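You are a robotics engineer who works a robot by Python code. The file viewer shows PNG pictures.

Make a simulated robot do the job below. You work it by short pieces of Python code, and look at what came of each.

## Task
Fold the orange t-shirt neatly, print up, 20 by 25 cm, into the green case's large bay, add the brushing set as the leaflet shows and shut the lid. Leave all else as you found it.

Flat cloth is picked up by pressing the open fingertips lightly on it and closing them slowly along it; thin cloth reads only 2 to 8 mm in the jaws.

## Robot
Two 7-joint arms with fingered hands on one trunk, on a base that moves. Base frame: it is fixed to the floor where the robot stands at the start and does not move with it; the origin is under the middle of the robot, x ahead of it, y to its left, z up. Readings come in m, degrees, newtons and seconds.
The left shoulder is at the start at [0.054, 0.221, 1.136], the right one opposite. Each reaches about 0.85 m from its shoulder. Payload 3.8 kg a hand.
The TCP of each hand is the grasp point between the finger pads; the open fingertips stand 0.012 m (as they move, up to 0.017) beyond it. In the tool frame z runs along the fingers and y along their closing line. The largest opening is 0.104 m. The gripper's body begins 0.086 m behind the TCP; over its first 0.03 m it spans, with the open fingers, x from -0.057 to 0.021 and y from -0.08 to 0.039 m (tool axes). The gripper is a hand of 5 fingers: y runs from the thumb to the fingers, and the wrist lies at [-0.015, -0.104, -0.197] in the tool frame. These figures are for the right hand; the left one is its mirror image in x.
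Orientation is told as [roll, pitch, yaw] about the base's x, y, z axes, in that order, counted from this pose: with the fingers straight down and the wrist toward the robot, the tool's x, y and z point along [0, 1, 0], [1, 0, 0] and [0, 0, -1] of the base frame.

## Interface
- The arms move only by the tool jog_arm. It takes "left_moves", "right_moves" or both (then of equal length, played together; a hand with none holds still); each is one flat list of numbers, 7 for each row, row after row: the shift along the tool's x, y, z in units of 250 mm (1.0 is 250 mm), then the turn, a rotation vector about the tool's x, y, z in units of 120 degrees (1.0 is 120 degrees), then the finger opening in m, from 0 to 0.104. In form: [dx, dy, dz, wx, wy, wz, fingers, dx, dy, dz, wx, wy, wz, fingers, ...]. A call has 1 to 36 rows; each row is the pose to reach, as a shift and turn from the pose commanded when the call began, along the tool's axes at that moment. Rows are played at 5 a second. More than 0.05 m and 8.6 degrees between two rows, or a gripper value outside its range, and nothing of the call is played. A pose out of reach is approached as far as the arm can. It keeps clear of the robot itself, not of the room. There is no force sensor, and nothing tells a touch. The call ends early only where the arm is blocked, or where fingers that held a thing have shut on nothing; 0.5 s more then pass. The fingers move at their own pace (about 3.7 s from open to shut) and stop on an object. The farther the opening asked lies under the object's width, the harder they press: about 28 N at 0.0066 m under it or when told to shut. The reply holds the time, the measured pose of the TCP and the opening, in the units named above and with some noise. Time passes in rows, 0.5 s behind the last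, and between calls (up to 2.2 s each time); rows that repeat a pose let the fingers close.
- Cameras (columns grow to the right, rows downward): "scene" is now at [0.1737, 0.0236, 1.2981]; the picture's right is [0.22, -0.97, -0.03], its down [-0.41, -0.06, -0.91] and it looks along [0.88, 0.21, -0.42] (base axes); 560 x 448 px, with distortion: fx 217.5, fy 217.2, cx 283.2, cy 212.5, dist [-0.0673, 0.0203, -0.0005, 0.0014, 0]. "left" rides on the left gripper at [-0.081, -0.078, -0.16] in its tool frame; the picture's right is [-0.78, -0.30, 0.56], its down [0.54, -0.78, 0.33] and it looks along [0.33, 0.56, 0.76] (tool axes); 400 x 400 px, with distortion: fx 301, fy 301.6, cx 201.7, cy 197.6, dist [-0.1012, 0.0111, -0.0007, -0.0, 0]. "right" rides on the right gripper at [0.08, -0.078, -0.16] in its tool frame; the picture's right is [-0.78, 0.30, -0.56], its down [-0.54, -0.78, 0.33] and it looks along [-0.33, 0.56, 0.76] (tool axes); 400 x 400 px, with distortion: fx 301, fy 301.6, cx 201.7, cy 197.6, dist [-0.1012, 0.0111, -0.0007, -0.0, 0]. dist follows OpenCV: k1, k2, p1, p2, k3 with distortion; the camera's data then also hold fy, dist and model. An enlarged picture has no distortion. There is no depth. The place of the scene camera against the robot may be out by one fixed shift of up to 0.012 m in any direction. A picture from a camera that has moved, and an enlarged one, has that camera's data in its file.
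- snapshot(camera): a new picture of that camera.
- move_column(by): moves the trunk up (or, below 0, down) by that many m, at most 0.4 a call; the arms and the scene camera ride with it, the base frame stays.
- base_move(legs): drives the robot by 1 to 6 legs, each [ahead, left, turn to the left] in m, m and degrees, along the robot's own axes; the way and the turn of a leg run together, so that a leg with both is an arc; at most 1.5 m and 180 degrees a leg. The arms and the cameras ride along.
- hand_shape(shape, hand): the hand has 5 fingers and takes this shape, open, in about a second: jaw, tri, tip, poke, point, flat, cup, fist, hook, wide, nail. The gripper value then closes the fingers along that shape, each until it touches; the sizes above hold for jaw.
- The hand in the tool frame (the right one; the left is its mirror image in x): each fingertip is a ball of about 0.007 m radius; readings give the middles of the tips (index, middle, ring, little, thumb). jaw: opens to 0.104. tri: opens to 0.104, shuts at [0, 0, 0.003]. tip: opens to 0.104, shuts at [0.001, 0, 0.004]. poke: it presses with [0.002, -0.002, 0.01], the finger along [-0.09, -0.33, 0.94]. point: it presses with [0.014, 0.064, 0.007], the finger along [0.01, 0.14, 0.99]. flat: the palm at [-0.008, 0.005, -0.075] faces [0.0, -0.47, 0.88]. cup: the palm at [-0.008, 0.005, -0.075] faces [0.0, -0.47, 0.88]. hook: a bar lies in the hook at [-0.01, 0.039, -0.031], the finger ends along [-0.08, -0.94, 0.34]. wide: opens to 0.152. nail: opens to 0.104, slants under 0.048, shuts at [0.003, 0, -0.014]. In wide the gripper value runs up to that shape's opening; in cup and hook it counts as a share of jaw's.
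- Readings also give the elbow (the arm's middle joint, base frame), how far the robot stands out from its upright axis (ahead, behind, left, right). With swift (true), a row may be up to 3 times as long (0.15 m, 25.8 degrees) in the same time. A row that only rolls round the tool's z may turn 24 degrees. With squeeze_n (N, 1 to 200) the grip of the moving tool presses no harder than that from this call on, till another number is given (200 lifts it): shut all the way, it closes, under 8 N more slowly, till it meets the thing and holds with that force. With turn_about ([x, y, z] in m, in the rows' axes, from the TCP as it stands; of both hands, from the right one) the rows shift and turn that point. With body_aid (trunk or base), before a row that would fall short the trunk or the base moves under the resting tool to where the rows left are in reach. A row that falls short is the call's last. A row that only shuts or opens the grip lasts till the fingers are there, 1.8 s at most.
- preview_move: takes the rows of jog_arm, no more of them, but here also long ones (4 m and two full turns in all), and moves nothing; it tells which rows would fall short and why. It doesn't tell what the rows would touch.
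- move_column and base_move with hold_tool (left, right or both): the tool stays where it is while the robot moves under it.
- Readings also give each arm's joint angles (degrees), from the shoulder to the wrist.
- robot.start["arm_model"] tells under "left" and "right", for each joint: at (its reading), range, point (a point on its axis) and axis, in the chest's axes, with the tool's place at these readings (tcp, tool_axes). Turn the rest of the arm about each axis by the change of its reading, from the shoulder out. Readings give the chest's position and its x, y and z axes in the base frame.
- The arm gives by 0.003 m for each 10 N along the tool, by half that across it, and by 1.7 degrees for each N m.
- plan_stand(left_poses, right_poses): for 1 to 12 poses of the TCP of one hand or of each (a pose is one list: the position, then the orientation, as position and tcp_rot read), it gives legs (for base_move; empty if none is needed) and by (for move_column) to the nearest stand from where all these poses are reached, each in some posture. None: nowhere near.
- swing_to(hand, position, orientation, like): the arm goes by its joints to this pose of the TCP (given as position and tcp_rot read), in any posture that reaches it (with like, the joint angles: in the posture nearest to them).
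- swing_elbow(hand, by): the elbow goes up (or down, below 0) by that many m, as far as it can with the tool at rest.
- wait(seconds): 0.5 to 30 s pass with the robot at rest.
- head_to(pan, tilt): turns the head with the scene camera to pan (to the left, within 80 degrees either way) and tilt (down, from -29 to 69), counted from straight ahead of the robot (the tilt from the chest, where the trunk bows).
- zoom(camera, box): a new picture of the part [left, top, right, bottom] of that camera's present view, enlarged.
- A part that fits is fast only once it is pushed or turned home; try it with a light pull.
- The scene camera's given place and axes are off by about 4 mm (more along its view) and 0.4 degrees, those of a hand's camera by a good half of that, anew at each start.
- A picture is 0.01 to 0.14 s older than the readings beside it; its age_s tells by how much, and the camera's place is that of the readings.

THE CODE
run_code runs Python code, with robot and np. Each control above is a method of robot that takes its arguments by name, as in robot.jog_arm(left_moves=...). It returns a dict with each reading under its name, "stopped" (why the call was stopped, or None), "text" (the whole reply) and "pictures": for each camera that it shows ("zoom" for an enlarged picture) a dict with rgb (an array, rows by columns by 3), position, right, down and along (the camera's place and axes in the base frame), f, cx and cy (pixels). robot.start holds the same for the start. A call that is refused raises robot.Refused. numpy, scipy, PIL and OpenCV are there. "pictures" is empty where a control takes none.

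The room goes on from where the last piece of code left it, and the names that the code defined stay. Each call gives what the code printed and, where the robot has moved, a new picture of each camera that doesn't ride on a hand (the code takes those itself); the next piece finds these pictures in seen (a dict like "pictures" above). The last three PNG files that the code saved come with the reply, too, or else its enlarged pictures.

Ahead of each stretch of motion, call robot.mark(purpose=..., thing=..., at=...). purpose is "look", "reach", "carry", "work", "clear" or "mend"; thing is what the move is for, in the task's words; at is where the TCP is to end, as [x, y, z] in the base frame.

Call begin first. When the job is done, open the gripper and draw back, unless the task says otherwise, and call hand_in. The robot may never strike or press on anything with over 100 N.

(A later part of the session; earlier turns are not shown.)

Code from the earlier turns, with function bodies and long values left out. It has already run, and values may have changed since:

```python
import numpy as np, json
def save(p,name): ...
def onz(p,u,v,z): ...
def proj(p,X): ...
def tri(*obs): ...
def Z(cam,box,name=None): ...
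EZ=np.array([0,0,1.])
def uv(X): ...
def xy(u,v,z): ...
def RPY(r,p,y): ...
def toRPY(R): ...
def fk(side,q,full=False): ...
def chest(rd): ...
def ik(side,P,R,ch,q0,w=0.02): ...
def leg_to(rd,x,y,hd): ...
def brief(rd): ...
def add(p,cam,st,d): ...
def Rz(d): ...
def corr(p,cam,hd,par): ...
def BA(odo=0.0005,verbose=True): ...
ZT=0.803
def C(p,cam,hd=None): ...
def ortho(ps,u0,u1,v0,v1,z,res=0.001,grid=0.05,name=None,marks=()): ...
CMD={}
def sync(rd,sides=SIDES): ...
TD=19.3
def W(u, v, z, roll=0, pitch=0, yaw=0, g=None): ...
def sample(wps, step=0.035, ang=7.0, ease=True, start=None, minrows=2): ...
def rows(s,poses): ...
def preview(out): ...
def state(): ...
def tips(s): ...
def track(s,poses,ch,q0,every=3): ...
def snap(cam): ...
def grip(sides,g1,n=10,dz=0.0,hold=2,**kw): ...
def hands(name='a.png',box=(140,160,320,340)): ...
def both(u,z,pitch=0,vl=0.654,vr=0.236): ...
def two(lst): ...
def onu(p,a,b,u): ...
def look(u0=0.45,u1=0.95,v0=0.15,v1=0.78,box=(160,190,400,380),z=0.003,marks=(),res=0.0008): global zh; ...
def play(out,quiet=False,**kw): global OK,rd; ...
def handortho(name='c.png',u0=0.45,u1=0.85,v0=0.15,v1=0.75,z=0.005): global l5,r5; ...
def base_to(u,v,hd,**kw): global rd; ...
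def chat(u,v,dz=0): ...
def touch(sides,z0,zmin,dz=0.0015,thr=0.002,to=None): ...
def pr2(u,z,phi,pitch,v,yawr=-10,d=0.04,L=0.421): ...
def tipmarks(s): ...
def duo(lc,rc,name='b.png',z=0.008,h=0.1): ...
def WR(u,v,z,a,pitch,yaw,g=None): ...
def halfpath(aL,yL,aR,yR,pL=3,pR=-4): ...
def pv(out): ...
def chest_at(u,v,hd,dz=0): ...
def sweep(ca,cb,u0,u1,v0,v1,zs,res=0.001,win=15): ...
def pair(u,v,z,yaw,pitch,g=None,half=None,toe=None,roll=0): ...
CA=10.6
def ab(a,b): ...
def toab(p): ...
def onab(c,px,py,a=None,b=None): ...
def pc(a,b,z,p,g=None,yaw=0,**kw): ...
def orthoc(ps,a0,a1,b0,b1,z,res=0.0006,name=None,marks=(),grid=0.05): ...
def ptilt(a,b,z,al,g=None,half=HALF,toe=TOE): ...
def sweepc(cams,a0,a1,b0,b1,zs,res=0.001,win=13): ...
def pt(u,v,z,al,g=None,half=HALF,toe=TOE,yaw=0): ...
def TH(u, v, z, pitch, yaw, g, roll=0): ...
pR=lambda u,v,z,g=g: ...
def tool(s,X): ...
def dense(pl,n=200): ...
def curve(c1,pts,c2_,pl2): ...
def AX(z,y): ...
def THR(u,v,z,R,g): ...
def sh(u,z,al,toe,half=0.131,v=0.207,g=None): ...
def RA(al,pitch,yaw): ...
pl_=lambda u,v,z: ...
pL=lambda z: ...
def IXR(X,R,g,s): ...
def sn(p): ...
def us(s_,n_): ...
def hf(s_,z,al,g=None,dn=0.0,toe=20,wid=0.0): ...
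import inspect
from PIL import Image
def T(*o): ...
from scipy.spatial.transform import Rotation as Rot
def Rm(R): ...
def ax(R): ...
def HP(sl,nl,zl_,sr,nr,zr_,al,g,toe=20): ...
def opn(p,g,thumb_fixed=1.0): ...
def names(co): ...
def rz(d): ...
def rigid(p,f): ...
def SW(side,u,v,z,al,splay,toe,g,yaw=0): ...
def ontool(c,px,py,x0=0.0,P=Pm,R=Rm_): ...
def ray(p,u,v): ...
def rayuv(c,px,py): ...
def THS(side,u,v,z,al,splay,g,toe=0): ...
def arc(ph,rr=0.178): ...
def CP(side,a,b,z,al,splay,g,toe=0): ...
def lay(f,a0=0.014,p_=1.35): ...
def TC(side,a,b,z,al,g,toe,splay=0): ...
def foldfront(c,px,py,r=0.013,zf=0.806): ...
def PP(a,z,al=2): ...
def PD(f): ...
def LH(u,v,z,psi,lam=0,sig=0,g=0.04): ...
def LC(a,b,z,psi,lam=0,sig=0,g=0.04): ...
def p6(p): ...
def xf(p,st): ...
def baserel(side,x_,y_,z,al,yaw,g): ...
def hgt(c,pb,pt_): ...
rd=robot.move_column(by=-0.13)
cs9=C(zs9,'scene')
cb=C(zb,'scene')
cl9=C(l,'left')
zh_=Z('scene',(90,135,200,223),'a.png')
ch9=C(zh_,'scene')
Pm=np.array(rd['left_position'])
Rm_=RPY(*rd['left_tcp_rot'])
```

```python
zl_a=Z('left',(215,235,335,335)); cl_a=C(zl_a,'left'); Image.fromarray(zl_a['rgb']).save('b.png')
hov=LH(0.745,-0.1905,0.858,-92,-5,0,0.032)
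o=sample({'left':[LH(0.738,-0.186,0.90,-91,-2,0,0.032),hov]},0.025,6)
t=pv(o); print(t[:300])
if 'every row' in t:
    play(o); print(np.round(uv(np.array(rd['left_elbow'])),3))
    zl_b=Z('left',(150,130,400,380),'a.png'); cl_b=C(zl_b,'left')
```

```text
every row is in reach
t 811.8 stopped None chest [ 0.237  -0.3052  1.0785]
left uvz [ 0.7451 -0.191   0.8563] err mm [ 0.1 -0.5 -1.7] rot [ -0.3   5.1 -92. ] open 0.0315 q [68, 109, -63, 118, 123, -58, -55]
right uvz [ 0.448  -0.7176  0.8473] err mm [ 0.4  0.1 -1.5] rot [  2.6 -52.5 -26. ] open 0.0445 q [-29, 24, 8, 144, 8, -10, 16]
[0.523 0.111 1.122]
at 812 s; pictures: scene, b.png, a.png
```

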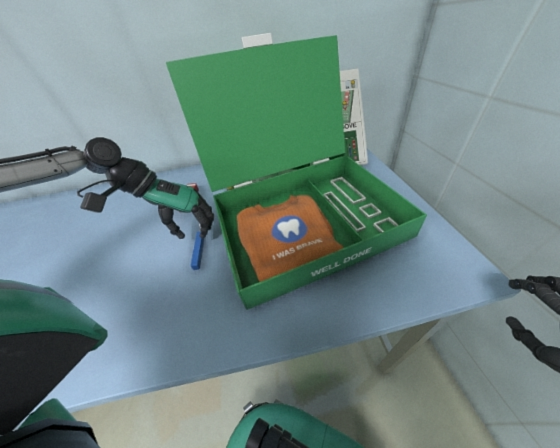

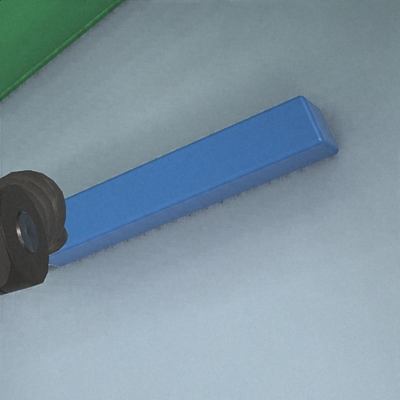

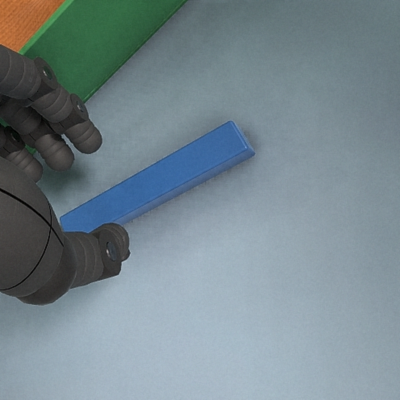

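```python
for s_ in CMD: CMD[s_][0]=CMD[s_][0]-EZ*0.0016
for nm,(pa_,pb_) in dict(tr=((302.5,96),(232,121)),tl=((323,142),(246.5,147)),bl=((338.5,153),(256,155))).items():
    X,e=tri((cl_a,*pa_),(cl_b,*pb_)); print(nm,np.round(uv(X),4),np.round(e,4))
for z_ in (0.818,0.820,0.822):
    print(z_,[np.round(uv(onz(cl_b,*q,z_))[:2],4).tolist() for q in ((232,121),(246.5,147),(62,217),(100,228))])
print(np.round(uv(onz(cl_b,256,155,ZT)),4),np.round(uv(onz(cl_a,338.5,153,ZT)),4))
```

```text
tr [ 0.6837 -0.1988  0.8099] [0.0004 0.0004]
tl [ 0.6852 -0.1854  0.8054] [0.0001 0.0001]
bl [ 0.6839 -0.1822  0.7982] [0.0004 0.0004]
0.818 [[0.6832, -0.1956], [0.6842, -0.182], [0.7836, -0.1999], [0.7655, -0.1844]]
0.82 [[0.6831, -0.1949], [0.6841, -0.1814], [0.7824, -0.1992], [0.7645, -0.1839]]
0.822 [[0.6829, -0.1942], [0.6839, -0.1809], [0.7813, -0.1985], [0.7635, -0.1833]]
[ 0.6838 -0.1807  0.803 ] [ 0.683  -0.1812  0.803 ]
at 812 s; pictures: none, as the robot has not moved
```

```python
def BP(z,g): return LH(0.745,-0.1904,z,-92.2,-4,0,g)
o=sample({'left':[BP(0.83,0.032),BP(0.8135,0.032)]},0.012,6)
play(o)
print(tips('left'))
zl_b=Z('left',(150,150,350,350),'a.png')
Z('scene',(160,205,240,275),'b.png');
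```

```text
t 813.3 stopped None chest [ 0.2364 -0.3057  1.0787]
left uvz [ 0.7446 -0.1914  0.8158] err mm [-0.4 -1.   2.3] rot [ -0.4   4.1 -92.2] open 0.0315 q [66, 108, -68, 118, 122, -52, -59]
right uvz [ 0.4475 -0.7177  0.8473] err mm [-0.  -0.1  0.1] rot [  2.6 -52.6 -26. ] open 0.0445 q [-29, 24, 8, 144, 8, -10, 16]
[[ 0.7372 -0.2137  0.8102]
 [ 0.7547 -0.2145  0.8101]
 [ 0.7715 -0.2162  0.8129]
 [ 0.7868 -0.2194  0.8254]
 [ 0.746  -0.1664  0.8143]]
at 813 s; pictures: scene, a.png, b.png
```

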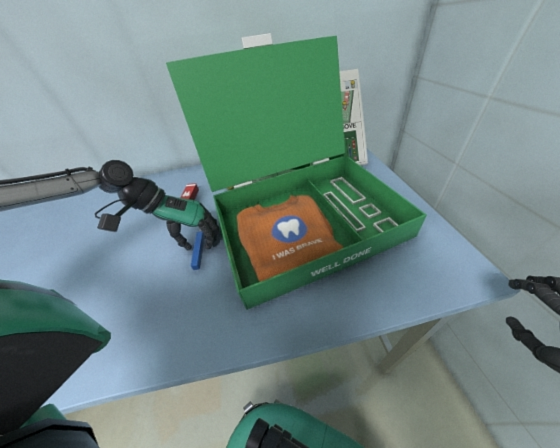

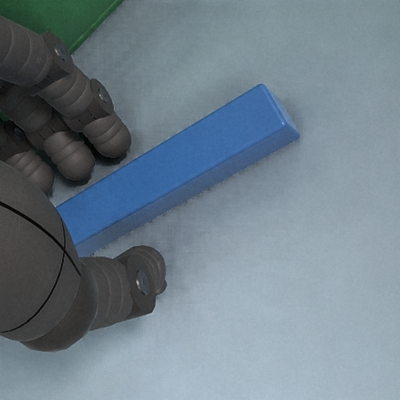

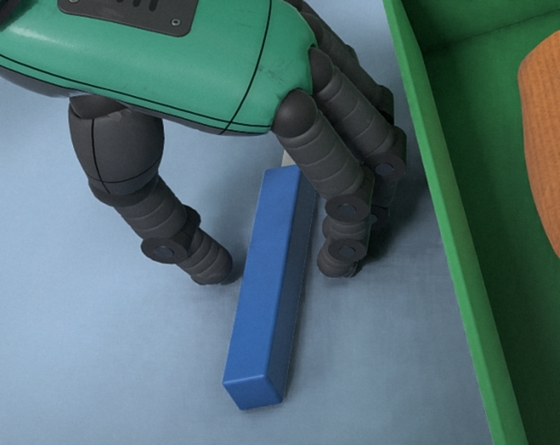

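```python
pg=LH(0.745,-0.1897,0.8188,-92.2,-4,0,0.032)
o={'left':[[pg[0],pg[1],g_] for g_ in (0.032,0.0,0.0,0.0)]}
robot.mark(purpose='carry',thing='toothbrush (to its slot)',at=list(map(float,xy(*ab(0.136,0.2995),0.827))))
play(o,squeeze_n=10); print(tips('left'))
P_pick=np.array(rd['left_position']); R_pick=RPY(*rd['left_tcp_rot'])
zl_g=Z('left',(150,150,350,350),'a.png'); cl_g=C(zl_g,'left')
Z('scene',(160,205,240,275),'b.png');
```

```text
t 815.2 stopped None chest [ 0.237  -0.3056  1.0786]
left uvz [ 0.7446 -0.1899  0.8185] err mm [-0.4 -0.2 -0.3] rot [ -0.4   4.3 -92.2] open 0.011 q [66, 108, -68, 118, 123, -53, -59]
right uvz [ 0.448  -0.7177  0.8471] err mm [ 0.4 -0.  -0.1] rot [  2.6 -52.5 -26. ] open 0.0445 q [-29, 24, 8, 144, 8, -10, 16]
[[ 0.7382 -0.202   0.8135]
 [ 0.7554 -0.2016  0.8132]
 [ 0.7724 -0.2007  0.8161]
 [ 0.7876 -0.2017  0.8293]
 [ 0.7452 -0.1765  0.8168]]
at 815 s; pictures: scene, a.png, b.png
```

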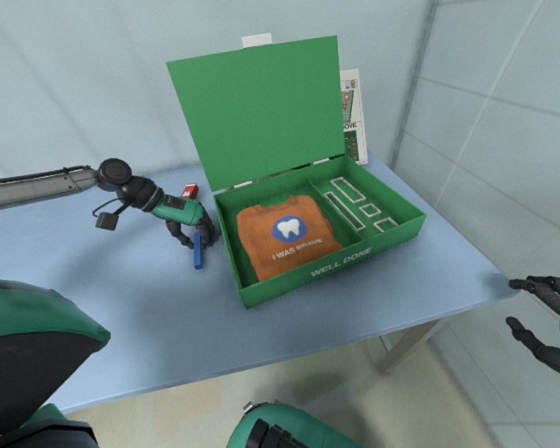

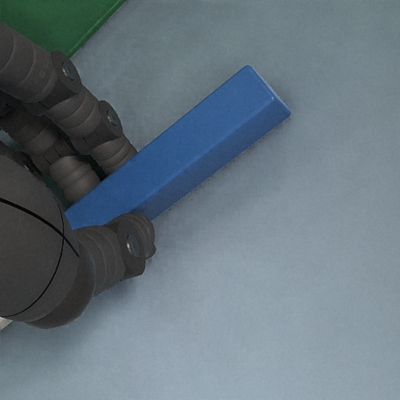

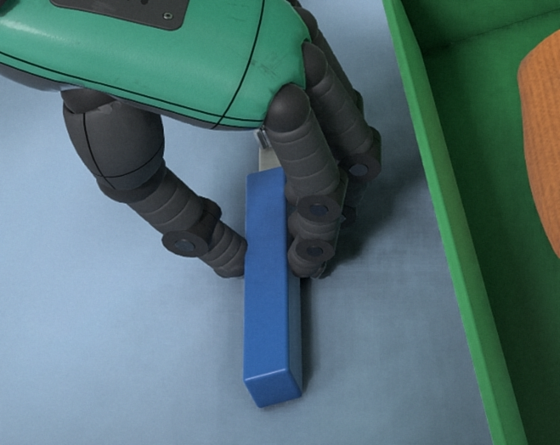

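```python
for nm,q in dict(tr=(248,66),tl=(274,98),e_r=(66,212),e_l=(150,187)).items(): print(nm,np.round(uv(onz(cl_g,*q,0.8197)),4))
print('bl',np.round(uv(onz(cl_g,291,114,ZT)),4))
wp=[LH(0.745,-0.188,0.87,-92,-4,0,0.0),LH(0.742,-0.21,0.925,-91,-4,0,0.0),LC(0.138,0.12,0.935,-96,-4,0,0.0),LC(0.136,0.27,0.915,-97,-4,0,0.0),LC(0.136,0.298,0.868,-97,-4,0,0.0)]
o=sample({'left':wp},0.032,6)
t=pv(o); print(t[:300],len(o['left']))
if 'every row' in t:
    play(o); print(np.round(uv(np.array(rd['left_elbow'])),3))
    zl_h=Z('left',(150,150,350,350),'a.png'); cl_h=C(zl_h,'left')
    zs_h=Z('scene',(290,130,410,226),'b.png'); cs_h=C(zs_h,'scene')
    l=snap('left'); cl9=C(l,'left'); Image.fromarray(l['rgb']).resize((800,800),Image.LANCZOS).save('c.png')
```

```text
tr [ 0.6846 -0.2025  0.8197]
tl [ 0.6833 -0.1892  0.8197]
e_r [ 0.7619 -0.1951  0.8197]
e_l [ 0.7303 -0.1865  0.8197]
bl [ 0.683  -0.1884  0.803 ]
every row is in reach 18
EXTRA {'stopped in row 8 (left hand)': 'the held thing left the tool; the commanded pose is now the measured one'}
STOPPED stopped in row 8 (left hand): the held thing left the tool; the commanded pose is now the measured one
t 817.1 stopped stopped in row 8 (left hand): the held thing left the tool; the commanded pose is now the measured one chest [ 0.2371 -0.3056  1.0786]
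left uvz [ 0.7332 -0.2795  0.9326] err mm [0. 0. 0.] rot [ -0.3   3.9 -88.5] open 0.0 q [68, 96, -44, 121, 114, -67, -28]
right uvz [ 0.4482 -0.7178  0.8472] err mm [ 0.6 -0.1  0. ] rot [  2.6 -52.5 -26. ] open 0.0445 q [-29, 24, 8, 144, 8, -11, 16]
[0.571 0.087 1.093]
at 817 s; pictures: scene, a.png, b.png, c.png
```

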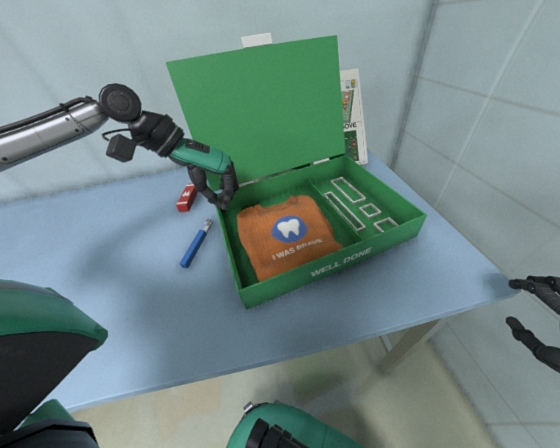

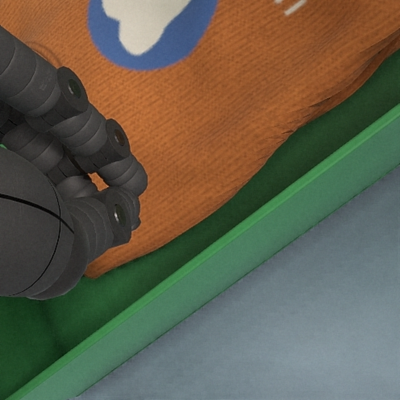

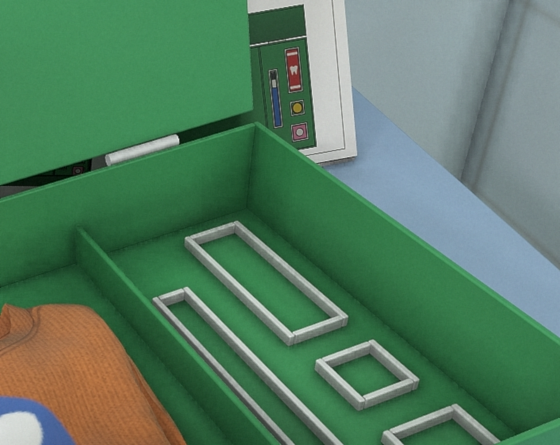

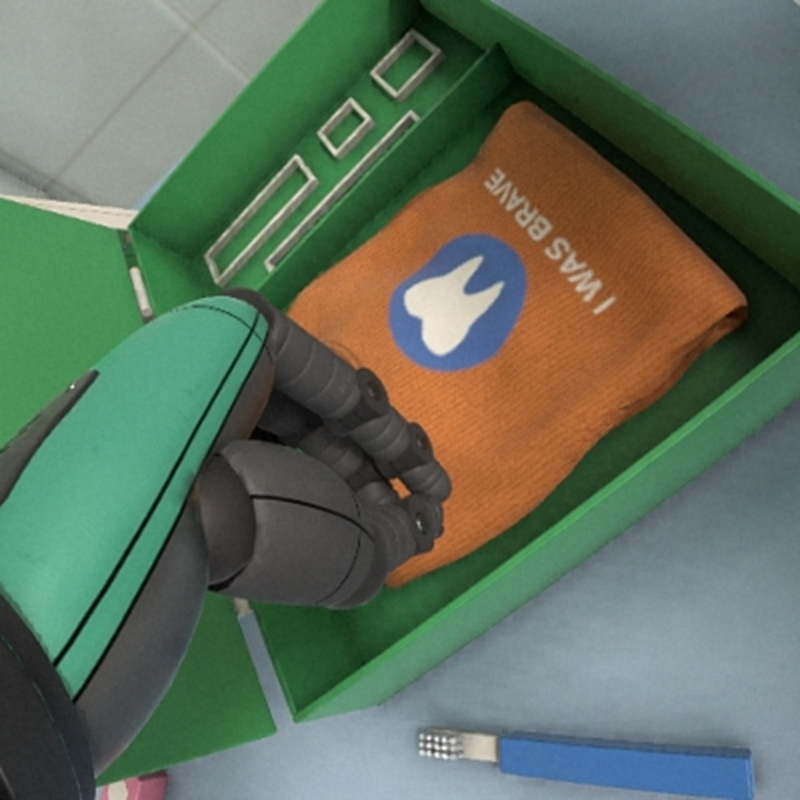

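```python
print(CMD['left'][2],np.round(uv(CMD['left'][0]),4))
zl_b=Z('left',(195,300,395,400),'a.png'); cl_b=C(zl_b,'left')
zb=Z('scene',(165,210,235,275),'b.png'); cb=C(zb,'scene')
```

```text
0.0 [ 0.7332 -0.2795  0.9326]
at 817 s; pictures: a.png, b.png
```

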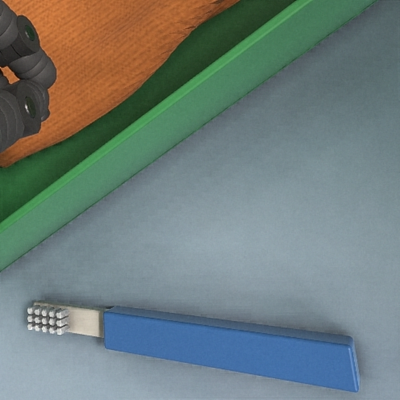

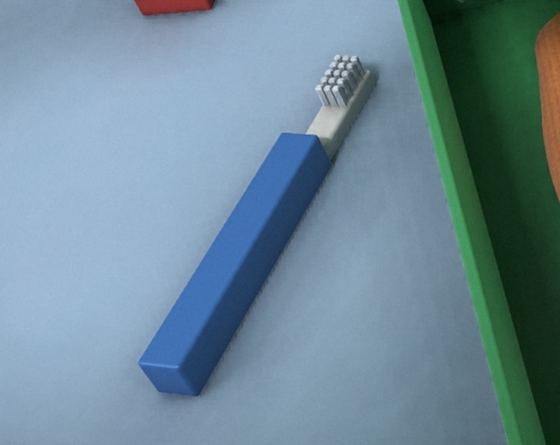

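```python
cor={}
for nm,(qa,qb) in dict(fr=((105,311),(319,135)),fl=((104,348),(281,132)),nr=((351,346),(181,366)),nl=((356,391),(139,363))).items():
    cor[nm]=np.array(uv(onz(cl_b,*qa,0.8197)))
    print(nm,np.round(cor[nm],4),np.round(uv(onz(cb,*qb,0.8197)),4),np.round(uv(tri((cl_b,*qa),(cb,*qb))[0]),4))
Nn=(cor['nr']+cor['nl'])/2; Ff=(cor['fr']+cor['fl'])/2; dB=(Ff-Nn)[:2]; Lh=np.linalg.norm(dB); dB/=Lh; angB=np.degrees(np.arctan2(dB[1],dB[0])); print(Nn,Lh,angB)
Gp=Nn[:2]+dB*0.058; print(Gp,toab([*Gp,0.8]))
def BP(z,g,lam=0): return LH(Gp[0],Gp[1],z,angB-90,lam,0,g)
wp=[LH(0.735,-0.215,0.925,-100,-2,0,0.03),BP(0.88,0.032),BP(0.836,0.032)]
o=sample({'left':wp},0.022,6)
for p in o['left']: p[2]=0.032
t=pv(o); print(t[:300],len(o['left']))
if 'every row' in t:
    robot.mark(purpose='mend',thing='toothbrush (pick it up again)',at=list(map(float,BP(0.8155,0)[0])))
    play(o); print(tips('left'))
    zl_g=Z('left',(150,150,350,350),'a.png'); cl_g=C(zl_g,'left')
    Z('scene',(150,200,240,275),'b.png');
```

```text
fr [ 0.7857 -0.2067  0.8197] [ 0.7856 -0.2003  0.8197] [ 0.7811 -0.2048  0.8257]
fl [ 0.7926 -0.1929  0.8197] [ 0.7914 -0.1855  0.8197] [ 0.7876 -0.1906  0.8254]
nr [ 0.6917 -0.1688  0.8197] [ 0.6901 -0.1629  0.8197] [ 0.6903 -0.1662  0.8207]
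nl [ 0.698  -0.1554  0.8197] [ 0.6951 -0.1486  0.8197] [ 0.6965 -0.152   0.8193]
[ 0.6949 -0.1621  0.8197] 0.10151572780726201 -21.806547121311745
[ 0.7487 -0.1836] [ 0.1982 -0.0767  0.8   ]
every row is in reach 10
t 819.6 stopped None chest [ 0.2369 -0.3056  1.0786]
left uvz [ 0.7491 -0.1835  0.8359] err mm [ 0.3  0.1 -0.1] rot [   0.1   -0.2 -111.8] open 0.0329 q [66, 104, -64, 109, 132, -67, -82]
right uvz [ 0.448  -0.7177  0.8472] err mm [ 0.4 -0.   0. ] rot [  2.6 -52.5 -26. ] open 0.0445 q [-29, 24, 8, 144, 8, -10, 16]
[[ 0.7348 -0.2029  0.8324]
 [ 0.7509 -0.2096  0.8315]
 [ 0.766  -0.2165  0.836 ]
 [ 0.7786 -0.2237  0.8481]
 [ 0.7578 -0.162   0.8328]]
at 820 s; pictures: scene, a.png, b.png
```

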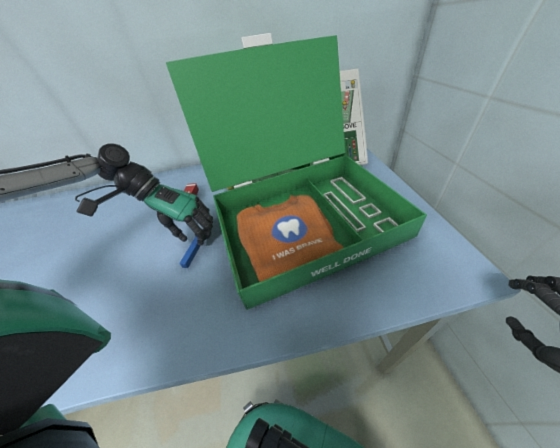

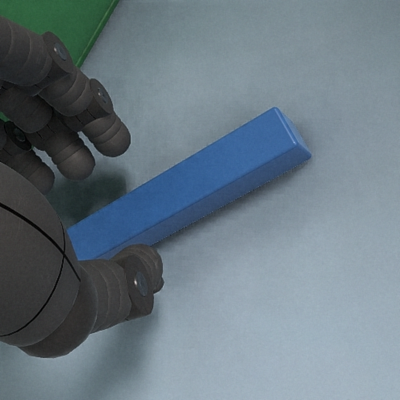

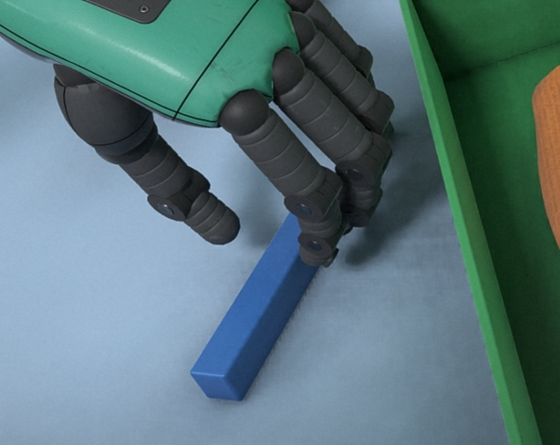

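```python
for nm,q in dict(tr=(275,108),tl=(297,146),e_r=(70,229)).items():
    p=np.array(uv(onz(cl_g,*q,0.8197))); d_=p[:2]-Gp; print(nm,np.round([d_@dB,d_@np.array([-dB[1],dB[0]])],4))
o=sample({'left':[BP(0.8150,0.030)]},0.012,6)
o['left']+=[BP(0.8150,0.0)]*4
play(o,squeeze_n=8); print(tips('left'))
P_pick=np.array(rd['left_position']); R_pick=RPY(*rd['left_tcp_rot'])
zl_g=Z('left',(150,150,350,350),'a.png'); cl_g=C(zl_g,'left')
zs_g=Z('scene',(150,200,240,275),'b.png'); cs_g=C(zs_g,'scene')
```

```text
tr [-0.0576 -0.0062]
tl [-0.0576  0.0086]
e_r [ 0.0292 -0.0062]
t 822.5 stopped None chest [ 0.2369 -0.3056  1.0786]
left uvz [ 0.7488 -0.1834  0.8151] err mm [0.  0.2 0.1] rot [   0.1   -0.2 -111.7] open 0.0093 q [65, 103, -66, 108, 132, -64, -84]
right uvz [ 0.448  -0.7177  0.8471] err mm [ 0.4 -0.  -0.1] rot [  2.6 -52.5 -26. ] open 0.0445 q [-29, 24, 8, 144, 8, -10, 16]
[[ 0.7372 -0.192   0.8106]
 [ 0.7552 -0.1967  0.8106]
 [ 0.7709 -0.2007  0.815 ]
 [ 0.786  -0.2063  0.8272]
 [ 0.7539 -0.1689  0.8119]]
at 823 s; pictures: scene, a.png, b.png
```

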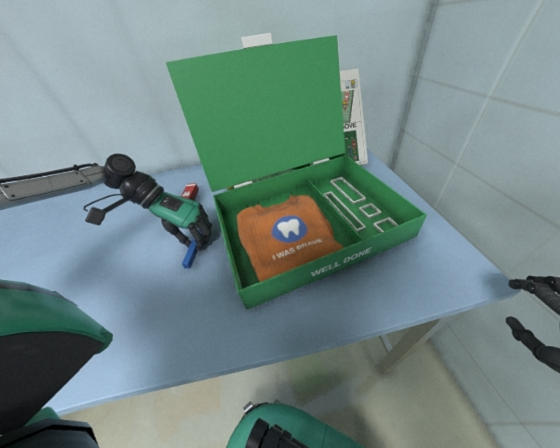

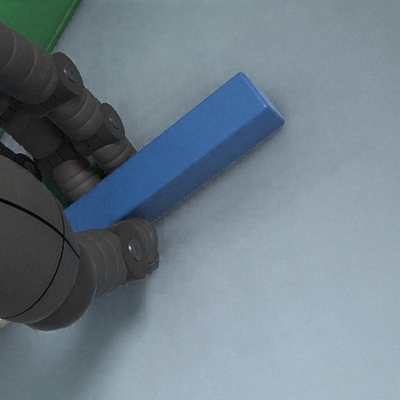

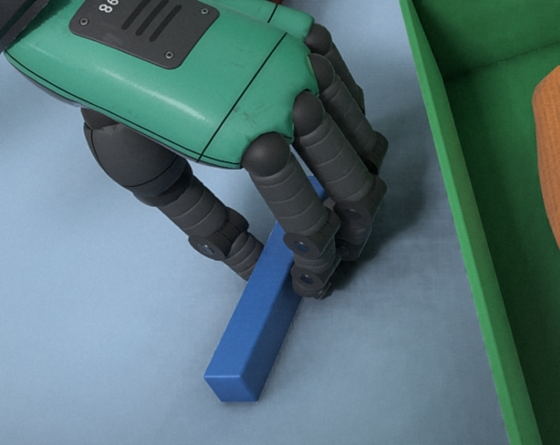

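```python
nB=np.array([-dB[1],dB[0]])
for nm,(q,z_) in dict(tr=((243,72),0.8197),tl=((268,107),0.8197),bl=((286,122),ZT),e_r=((66,210),0.8197),e_l=((140,204),0.8197),e_b=((155,222),ZT)).items():
    p=np.array(uv(onz(cl_g,*q,z_))); d_=p[:2]-Gp; print(nm,np.round([d_@dB,d_@nB],4))
o=sample({'left':[BP(0.84,0.0)]},0.008,6)
robot.mark(purpose='carry',thing='toothbrush (to its slot)',at=list(map(float,xy(*ab(0.13,0.2995),0.83))))
play(o); print(tips('left'))
zl_h=Z('left',(150,150,350,350),'a.png'); cl_h=C(zl_h,'left')
zs_h=Z('scene',(150,190,240,265),'b.png'); cs_h=C(zs_h,'scene')
```

```text
tr [-0.0578 -0.012 ]
tl [-0.0591  0.0022]
bl [-0.0594  0.0015]
e_r [ 0.0154 -0.0032]
e_l [-0.0109  0.0083]
e_b [-0.0063  0.009 ]
t 824.2 stopped None chest [ 0.2369 -0.3056  1.0786]
left uvz [ 0.7487 -0.184   0.8395] err mm [-0.1 -0.4 -0.5] rot [   0.1   -0.2 -111.8] open 0.0087 q [66, 104, -64, 109, 132, -67, -81]
right uvz [ 0.448  -0.7177  0.8471] err mm [ 0.4 -0.  -0.1] rot [  2.6 -52.5 -26. ] open 0.0445 q [-29, 24, 8, 144, 8, -10, 16]
[[ 0.7391 -0.1933  0.8352]
 [ 0.7551 -0.1973  0.835 ]
 [ 0.771  -0.2028  0.8385]
 [ 0.7859 -0.207   0.8516]
 [ 0.7539 -0.1703  0.8362]]
at 824 s; pictures: scene, a.png, b.png
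```

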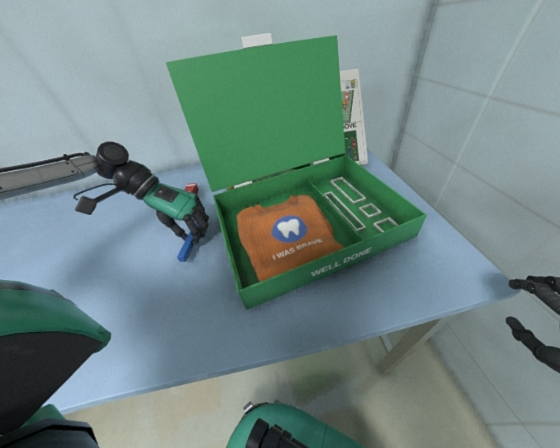

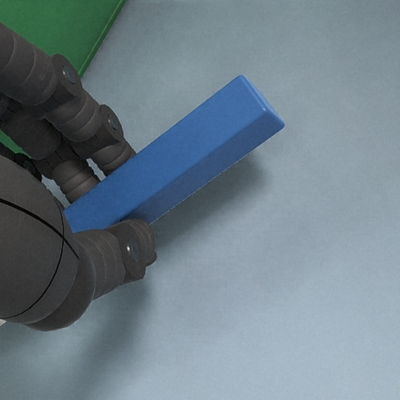

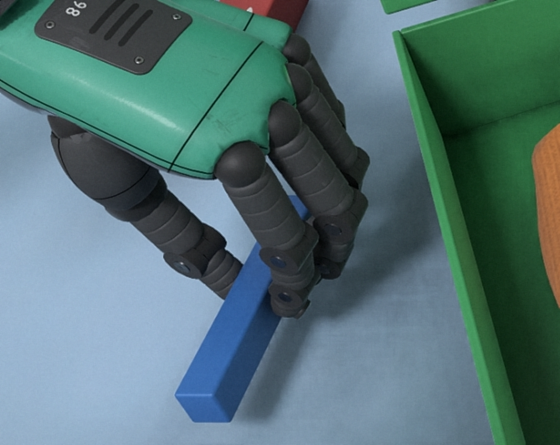

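```python
def obj_pose(Pp,Rp,Xo,yaw_o,Xt,yaw_t,pitch=0,roll=0,g=0.0):
    # object reference Xo (world, at pick) with heading yaw_o (table frame) -> Xt, yaw_t; pitch>0: far end up; roll>0: top leans right
    Q0=rz(TD+yaw_o); Q1=rz(TD+yaw_t)@Rot.from_euler('y',-pitch,degrees=True).as_matrix()@Rot.from_euler('x',roll,degrees=True).as_matrix()
    Q=Q1@Q0.T
    return [Xt+Q@(Pp-Xo),Q@Rp,g]
yawB=angB+7.0; d2=np.array([np.cos(np.radians(yawB)),np.sin(np.radians(yawB))])
Ne=Gp-0.0585*dB-0.0045*nB          # near end centre
XoB=xy(Ne[0],Ne[1],ZT)             # bottom of the near end
def BT(a,b,z,pitch=0,roll=0,dy=0): return obj_pose(P_pick,R_pick,XoB,yawB,xy(*ab(a,b),z),CA+dy,pitch,roll)
wp=[LH(0.742,-0.188,0.89,angB-86,0,0,0.0),LH(0.728,-0.225,0.925,angB-80,0,0,0.0),BT(0.074,0.12,0.92),BT(0.073,0.26,0.90,1,2),BT(0.073,0.2995,0.865,3,4),BT(0.073,0.2995,0.838,3,4)]
o=sample({'left':wp},0.03,6)
t=pv(o); print(t[:300],len(o['left']))
if 'every row' in t:
    play(o); print(np.round(uv(np.array(rd['left_elbow'])),3)); print([np.round(toab(p),4).tolist() for p in tips('left')])
    zl_h=Z('left',(150,150,350,350),'a.png'); cl_h=C(zl_h,'left')
    zs_h=Z('scene',(300,160,400,240),'b.png'); cs_h=C(zs_h,'scene')
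```

```text
every row is in reach 19
t 828.4 stopped None chest [ 0.2372 -0.3059  1.0781]
left uvz [ 0.7529 -0.5691  0.8525] err mm [ 0.6 -0.1 -0.5] rot [  2.5   4.3 -86.1] open 0.0087 q [81, 36, -61, 89, 71, -72, -5]
right uvz [ 0.448  -0.7178  0.8471] err mm [ 0.5 -0.2 -0.1] rot [  2.6 -52.5 -26. ] open 0.0445 q [-29, 24, 8, 144, 8, -11, 16]
[ 0.679 -0.167  0.986]
[[0.1249, 0.3141, 0.8471], [0.1413, 0.3139, 0.8476], [0.1579, 0.3153, 0.8519], [0.1727, 0.3165, 0.8658], [0.1331, 0.2882, 0.8504]]
at 828 s; pictures: scene, a.png, b.png
```

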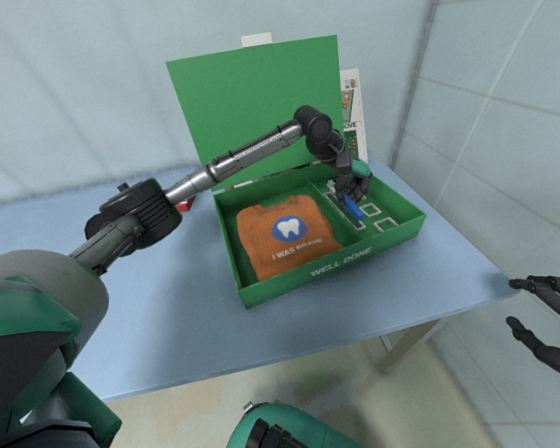

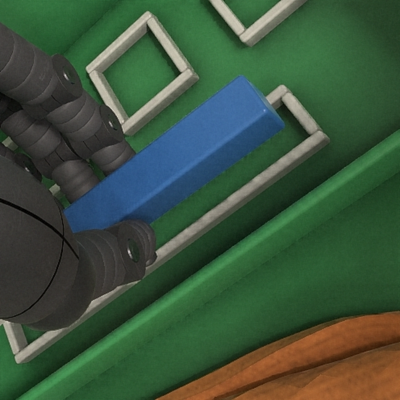

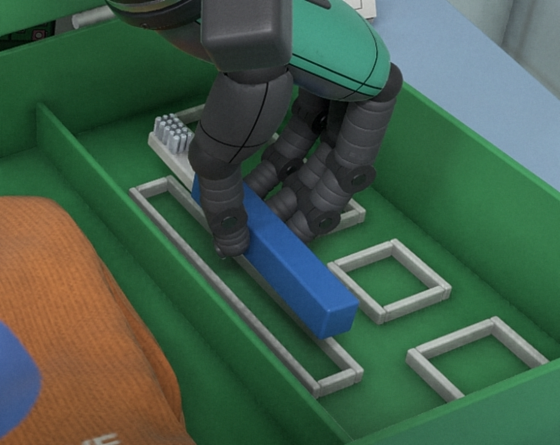

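```python
from PIL import ImageDraw
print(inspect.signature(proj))
FR=dict(brush=(0.0665,0.2245,0.2872,0.3126),paste=(0.153,0.272,0.338,0.380),timer=(0.0907,0.1305,0.3387,0.379),floss=(0.021,0.068,0.3355,0.383))
def cw(a,b,z): return xy(*ab(a,b),z)
def overlay(c,polys,name,sc=2.5):
    im=Image.fromarray(c['rgb']); w_,h_=im.size; im=im.resize((int(w_*sc),int(h_*sc)),Image.LANCZOS); dr=ImageDraw.Draw(im)
    for pts_,col in polys:
        q=[tuple((np.array(proj(c,X_))[:2]+0.5)*sc) for X_ in pts_]; dr.line(q,fill=col,width=1)
    im.save(name)
def rect(a0,a1,b0,b1,z,da=0,db=0): return [cw(a+da,b+db,z) for a,b in ((a0,b0),(a1,b0),(a1,b1),(a0,b1),(a0,b0))]
def held(pts_):  # world points at pick -> now
    P=np.array(rd['left_position']); R=RPY(*rd['left_tcp_rot'])
    return [P+R@(R_pick.T@(X_-P_pick)) for X_ in pts_]
def bx(Xo,yaw,x0,x1,w,z0,z1):
    Q=rz(TD+yaw); f=lambda x_,y_,z_: Xo+Q@np.array([x_,y_,z_])
    return [f(x0,w/2,z0),f(x0,w/2,z1),f(x0,-w/2,z1),f(x1,-w/2,z1),f(x1,w/2,z1),f(x1,w/2,z0),f(x0,w/2,z0),f(x0,-w/2,z0),f(x0,-w/2,z1),f(x0,w/2,z1),f(x1,w/2,z1)]
pl_b=[(rect(*FR[k_],0.814),'red') for k_ in FR]+[(held(bx(XoB,yawB,0,0.102,0.015,0,0.0167)),'yellow')]
overlay(cl_h,pl_b,'a.png'); overlay(cs_h,pl_b,'b.png',2)
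```

```text
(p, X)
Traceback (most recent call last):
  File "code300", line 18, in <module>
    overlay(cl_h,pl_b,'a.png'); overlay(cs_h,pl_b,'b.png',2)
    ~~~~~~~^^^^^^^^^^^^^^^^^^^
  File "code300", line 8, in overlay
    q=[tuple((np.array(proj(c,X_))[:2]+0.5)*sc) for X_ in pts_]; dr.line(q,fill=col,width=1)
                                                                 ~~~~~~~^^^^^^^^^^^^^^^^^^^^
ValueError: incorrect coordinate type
at 828 s; pictures: none, as the robot has not moved
```

```python
def overlay(c,polys,name,sc=2.5):
    im=Image.fromarray(c['rgb']); w_,h_=im.size; im=im.resize((int(w_*sc),int(h_*sc)),Image.LANCZOS); dr=ImageDraw.Draw(im)
    for pts_,col in polys:
        q=[tuple(float(x_) for x_ in (np.array(proj(c,X_)).ravel()[:2]+0.5)*sc) for X_ in pts_]; dr.line(q,fill=col,width=1)
    im.save(name)
overlay(cl_h,pl_b,'a.png'); overlay(cs_h,pl_b,'b.png',2)
```

```text
at 828 s; pictures: a.png, b.png
```

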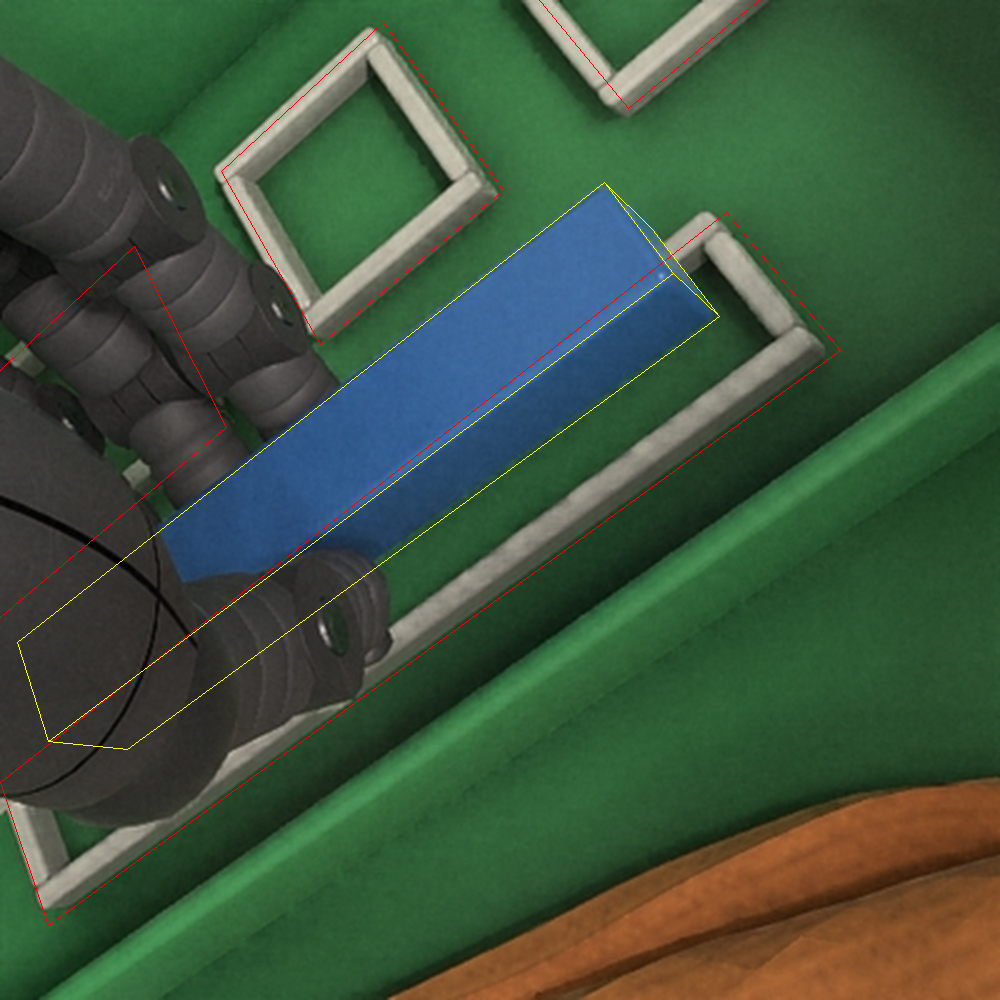

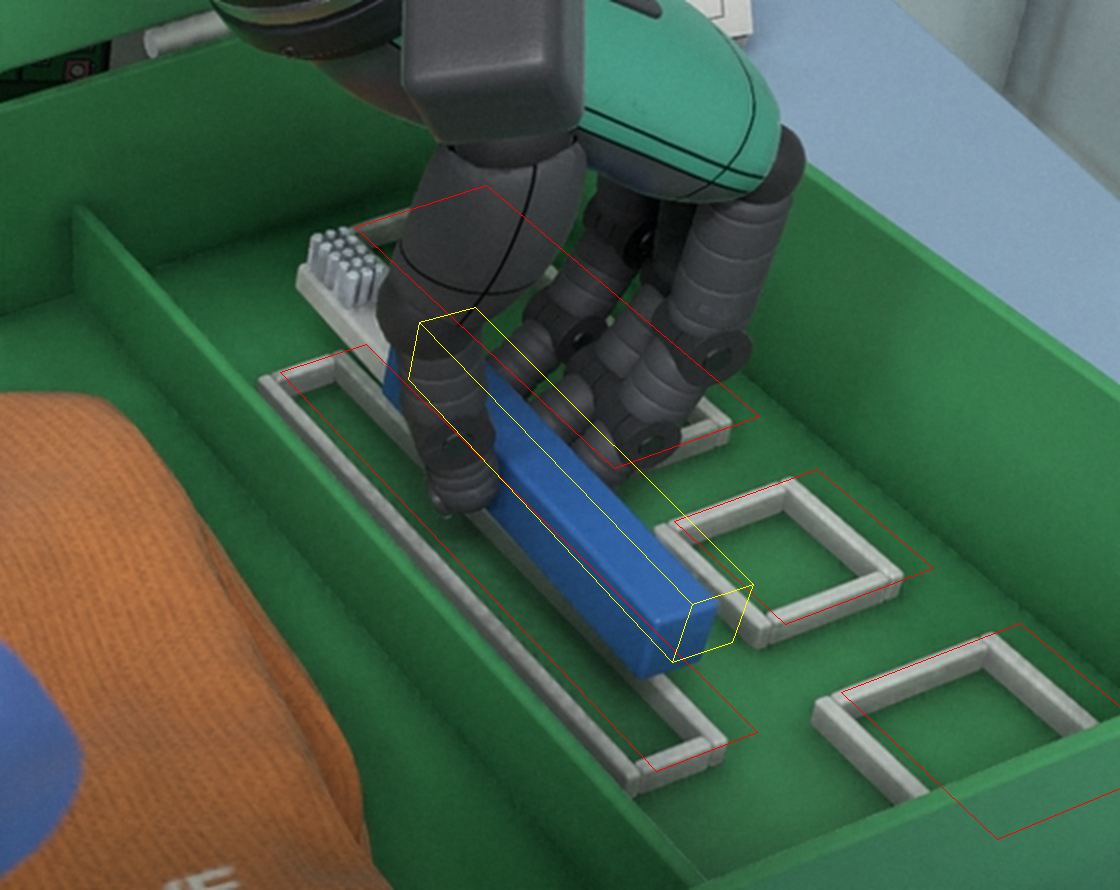

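```python
from scipy.optimize import least_squares
def pj(c,X_): return np.array(proj(c,X_)).ravel()[:2]
def corner(k_,w): 
    a0,a1,b0,b1=FR[k_]; return (a0 if w[0]=='N' else a1, b0 if w[1]=='L' else b1)
H_obs=[('brush','NL',(819,340)),('brush','NR',(708,208)),('brush','FL',(38,897)),('timer','NR',(371,27)),('timer','FR',(214,171)),('timer','NL',(489,183)),('floss','FL',(614,99))]
S_obs=[('brush','NL',(632,778)),('brush','NR',(728,741)),('brush','FL',(257,379)),('brush','FR',(340,352)),('timer','FL',(654,528)),('timer','FR',(793,477)),('timer','NR',(903,574)),('timer','NL',(760,631))]
Qb=rz(TD+yawB); bpts=held([XoB+Qb@np.array(q) for q in ((0,0.0075,0.0167),(0,-0.0075,0.0167),(0,0.0075,0),(0,-0.0075,0))])
Sb=[(655,622),(718,602),(640,680),(701,661)]
def sl(k_,w,x_):
    a,b=corner(k_,w); a0,b0=0.13,0.3; th=np.radians(x_[3])
    return cw(a0+(a-a0)+th*(b-b0)+x_[0],b0+(b-b0)-th*(a-a0)+x_[1],0.814+x_[2])
def res(x_):
    r_1=[(pj(cl_h,sl(k_,w,x_))+0.5)*2.5-q for k_,w,q in H_obs]
    r_2=[(pj(cs_h,sl(k_,w,x_))+0.5)*2+x_[4:6]-q for k_,w,q in S_obs]
    r_3=[((pj(cs_h,X_)+0.5)*2+x_[4:6]-q)*1.5 for X_,q in zip(bpts,Sb)]
    return np.concatenate(r_1+r_2+r_3)
f_=least_squares(res,np.zeros(6)); print(np.round(f_.x,4)); print(np.round(f_.fun.reshape(-1,2),1).tolist())
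```

```text
[  0.0018   0.0035  -0.0007  -0.3963 -33.9509  15.6119]
[[-2.9, 2.1], [-1.7, -2.5], [-1.8, 8.9], [1.0, -9.8], [-2.6, -7.1], [-1.3, -0.1], [-2.6, 4.3], [-2.7, 0.8], [1.8, -0.6], [0.3, 3.3], [2.8, 2.1], [-5.2, 3.2], [-1.6, 3.1], [3.7, 4.5], [-1.6, 2.8], [5.1, -3.1], [1.8, -2.2], [-1.6, -3.5], [-3.8, -4.1]]
at 828 s; pictures: none, as the robot has not moved
```

```python
OFF=np.array([0.0018,0.0035])
def BT2(z,pitch=5): return BT(0.0748,0.3030,z,pitch,4,-0.6)
o=sample({'left':[BT2(0.828,4.5),BT2(0.8155)]},0.006,6)
play(o); print([np.round(toab(p),4).tolist() for p in tips('left')])
zl_h=Z('left',(150,150,350,350)); cl_h=C(zl_h,'left')
zs_h=Z('scene',(310,175,390,239),'b.png'); cs_h=C(zs_h,'scene')
pl_b=[(rect(*FR[k_],0.8133,*OFF),'red') for k_ in FR]+[(held(bx(XoB,yawB,0,0.102,0.015,0,0.0167)),'yellow')]
overlay(cl_h,pl_b,'a.png')
```

```text
t 830.0 stopped None chest [ 0.2372 -0.3058  1.0781]
left uvz [ 0.7548 -0.5733  0.8319] err mm [ 0.5 -0.5 -0.6] rot [  4.4   4.3 -86.6] open 0.0087 q [79, 35, -62, 88, 69, -69, -6]
right uvz [ 0.4481 -0.7177  0.8471] err mm [ 0.5 -0.1 -0.1] rot [  2.6 -52.5 -26. ] open 0.0445 q [-29, 24, 8, 144, 8, -11, 16]
[[0.1261, 0.3185, 0.8263], [0.1425, 0.3185, 0.8274], [0.1589, 0.3201, 0.8322], [0.1732, 0.3214, 0.8466], [0.1345, 0.2927, 0.8298]]
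at 830 s; pictures: scene, b.png, a.png
```

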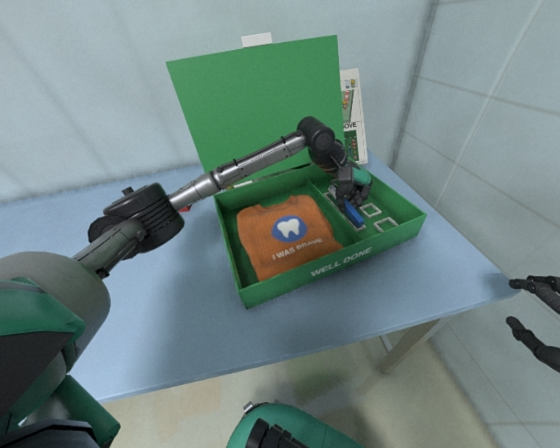

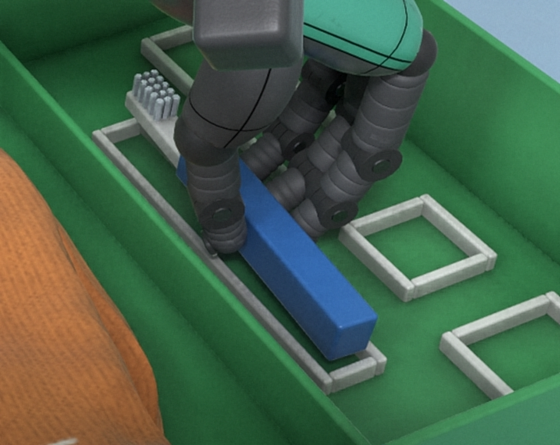

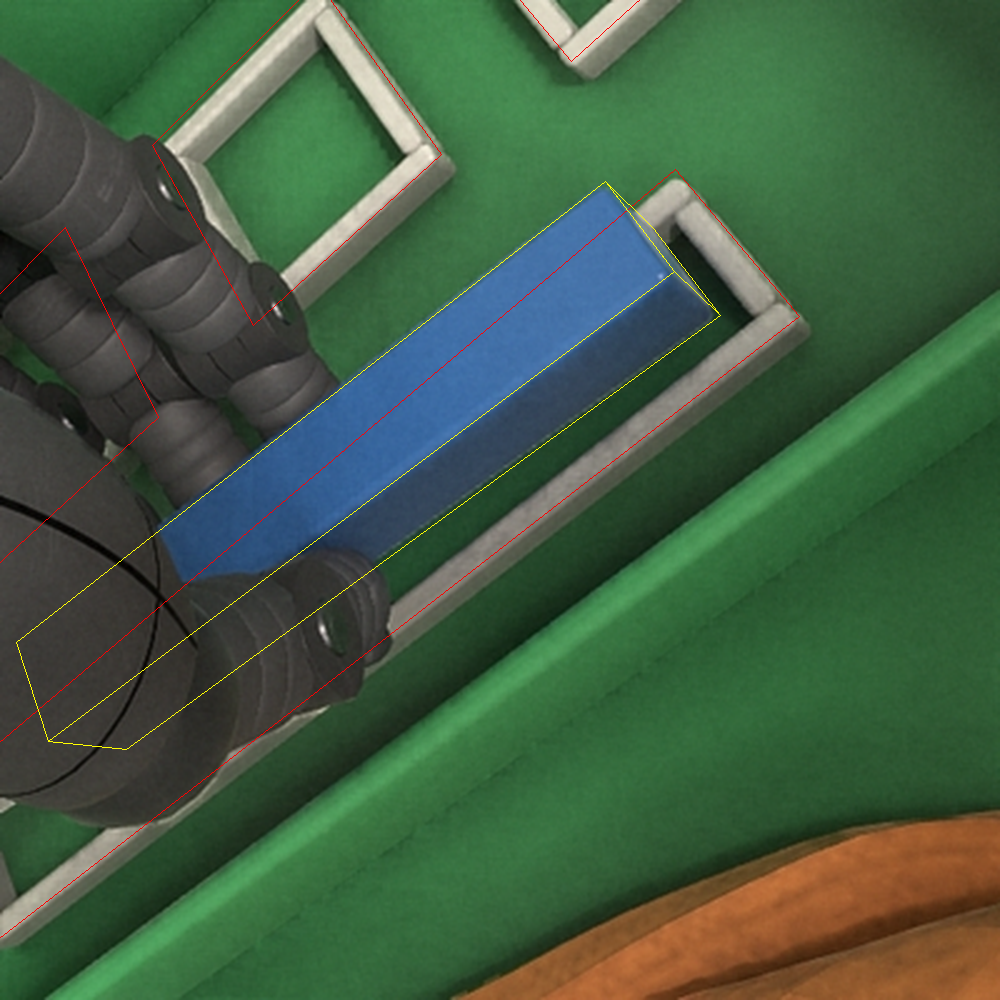

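```python
def BT2(z,pitch=5): return BT(0.0736,0.3013,z,pitch,4,-0.6)
o={'left':[BT2(0.8155),BT2(0.8135,4.5),BT2(0.8115,4)]}
play(o); print([np.round(toab(p),4).tolist() for p in tips('left')])
zl_h=Z('left',(150,150,350,350),'a.png'); cl_h=C(zl_h,'left')
zs_h=Z('scene',(310,175,390,239),'b.png'); cs_h=C(zs_h,'scene')
```

```text
t 830.9 stopped None chest [ 0.2371 -0.3057  1.0781]
left uvz [ 0.7537 -0.5716  0.8274] err mm [ 0.6 -0.3 -0.1] rot [  3.9   4.3 -86.7] open 0.0087 q [79, 35, -62, 88, 69, -69, -6]
right uvz [ 0.448  -0.7177  0.8471] err mm [ 0.4 -0.  -0.1] rot [  2.6 -52.5 -26. ] open 0.0445 q [-29, 24, 8, 144, 8, -11, 16]
[[0.1252, 0.3167, 0.8218], [0.1416, 0.3166, 0.8228], [0.1581, 0.3183, 0.8275], [0.1725, 0.3196, 0.8417], [0.1337, 0.2908, 0.8253]]
at 831 s; pictures: scene, a.png, b.png
```

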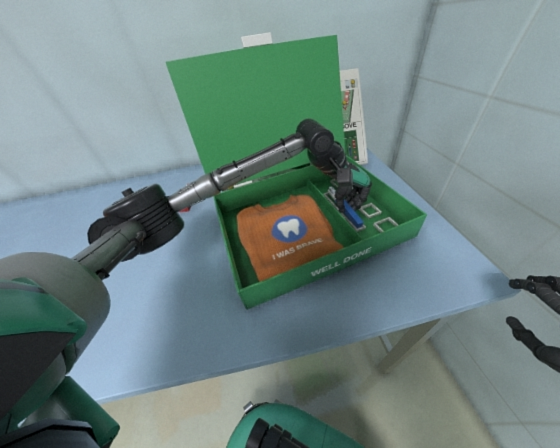

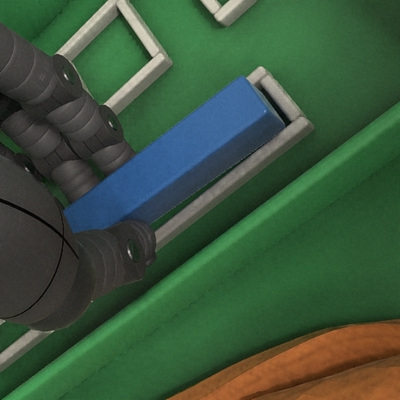

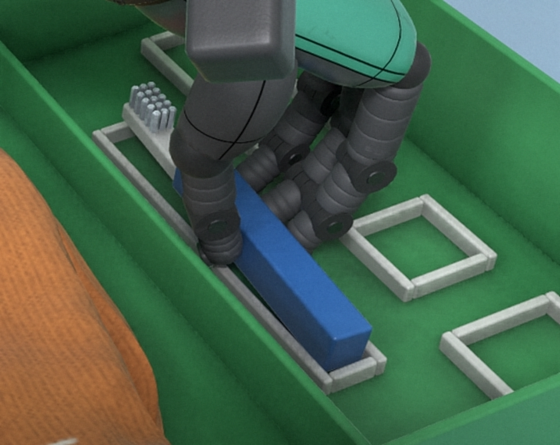

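```python
pz=BT2(0.8115,2.8)
o={'left':[pz,[pz[0],pz[1],0.018],[pz[0]+pz[1][:,1]*0.001,pz[1],0.023],[pz[0]+pz[1][:,1]*0.001,pz[1],0.023]]}
up=[pz[0]+pz[1][:,1]*0.003+EZ*0.05,pz[1],0.026]
o['left']+=sample({'left':[up]},0.018,6,start={'left':o['left'][-1]})['left']
robot.mark(purpose='clear',thing='toothbrush',at=list(map(float,up[0])))
play(o)
zl_h=Z('left',(130,130,370,370),'a.png'); cl_h=C(zl_h,'left')
zs_h=Z('scene',(310,175,390,239),'b.png'); cs_h=C(zs_h,'scene')
zp=Z('scene',(160,165,220,225),'c.png'); cp_=C(zp,'scene')
```

```text
t 834.0 stopped None chest [ 0.2371 -0.3059  1.0781]
left uvz [ 0.7536 -0.5745  0.8756] err mm [ 0.  -0.2 -0.4] rot [  2.5   4.1 -86.8] open 0.0232 q [83, 34, -59, 87, 72, -74, -6]
right uvz [ 0.448  -0.7178  0.847 ] err mm [ 0.5 -0.2 -0.2] rot [  2.6 -52.5 -26. ] open 0.0445 q [-29, 24, 8, 144, 8, -11, 16]
at 834 s; pictures: scene, a.png, b.png, c.png
```

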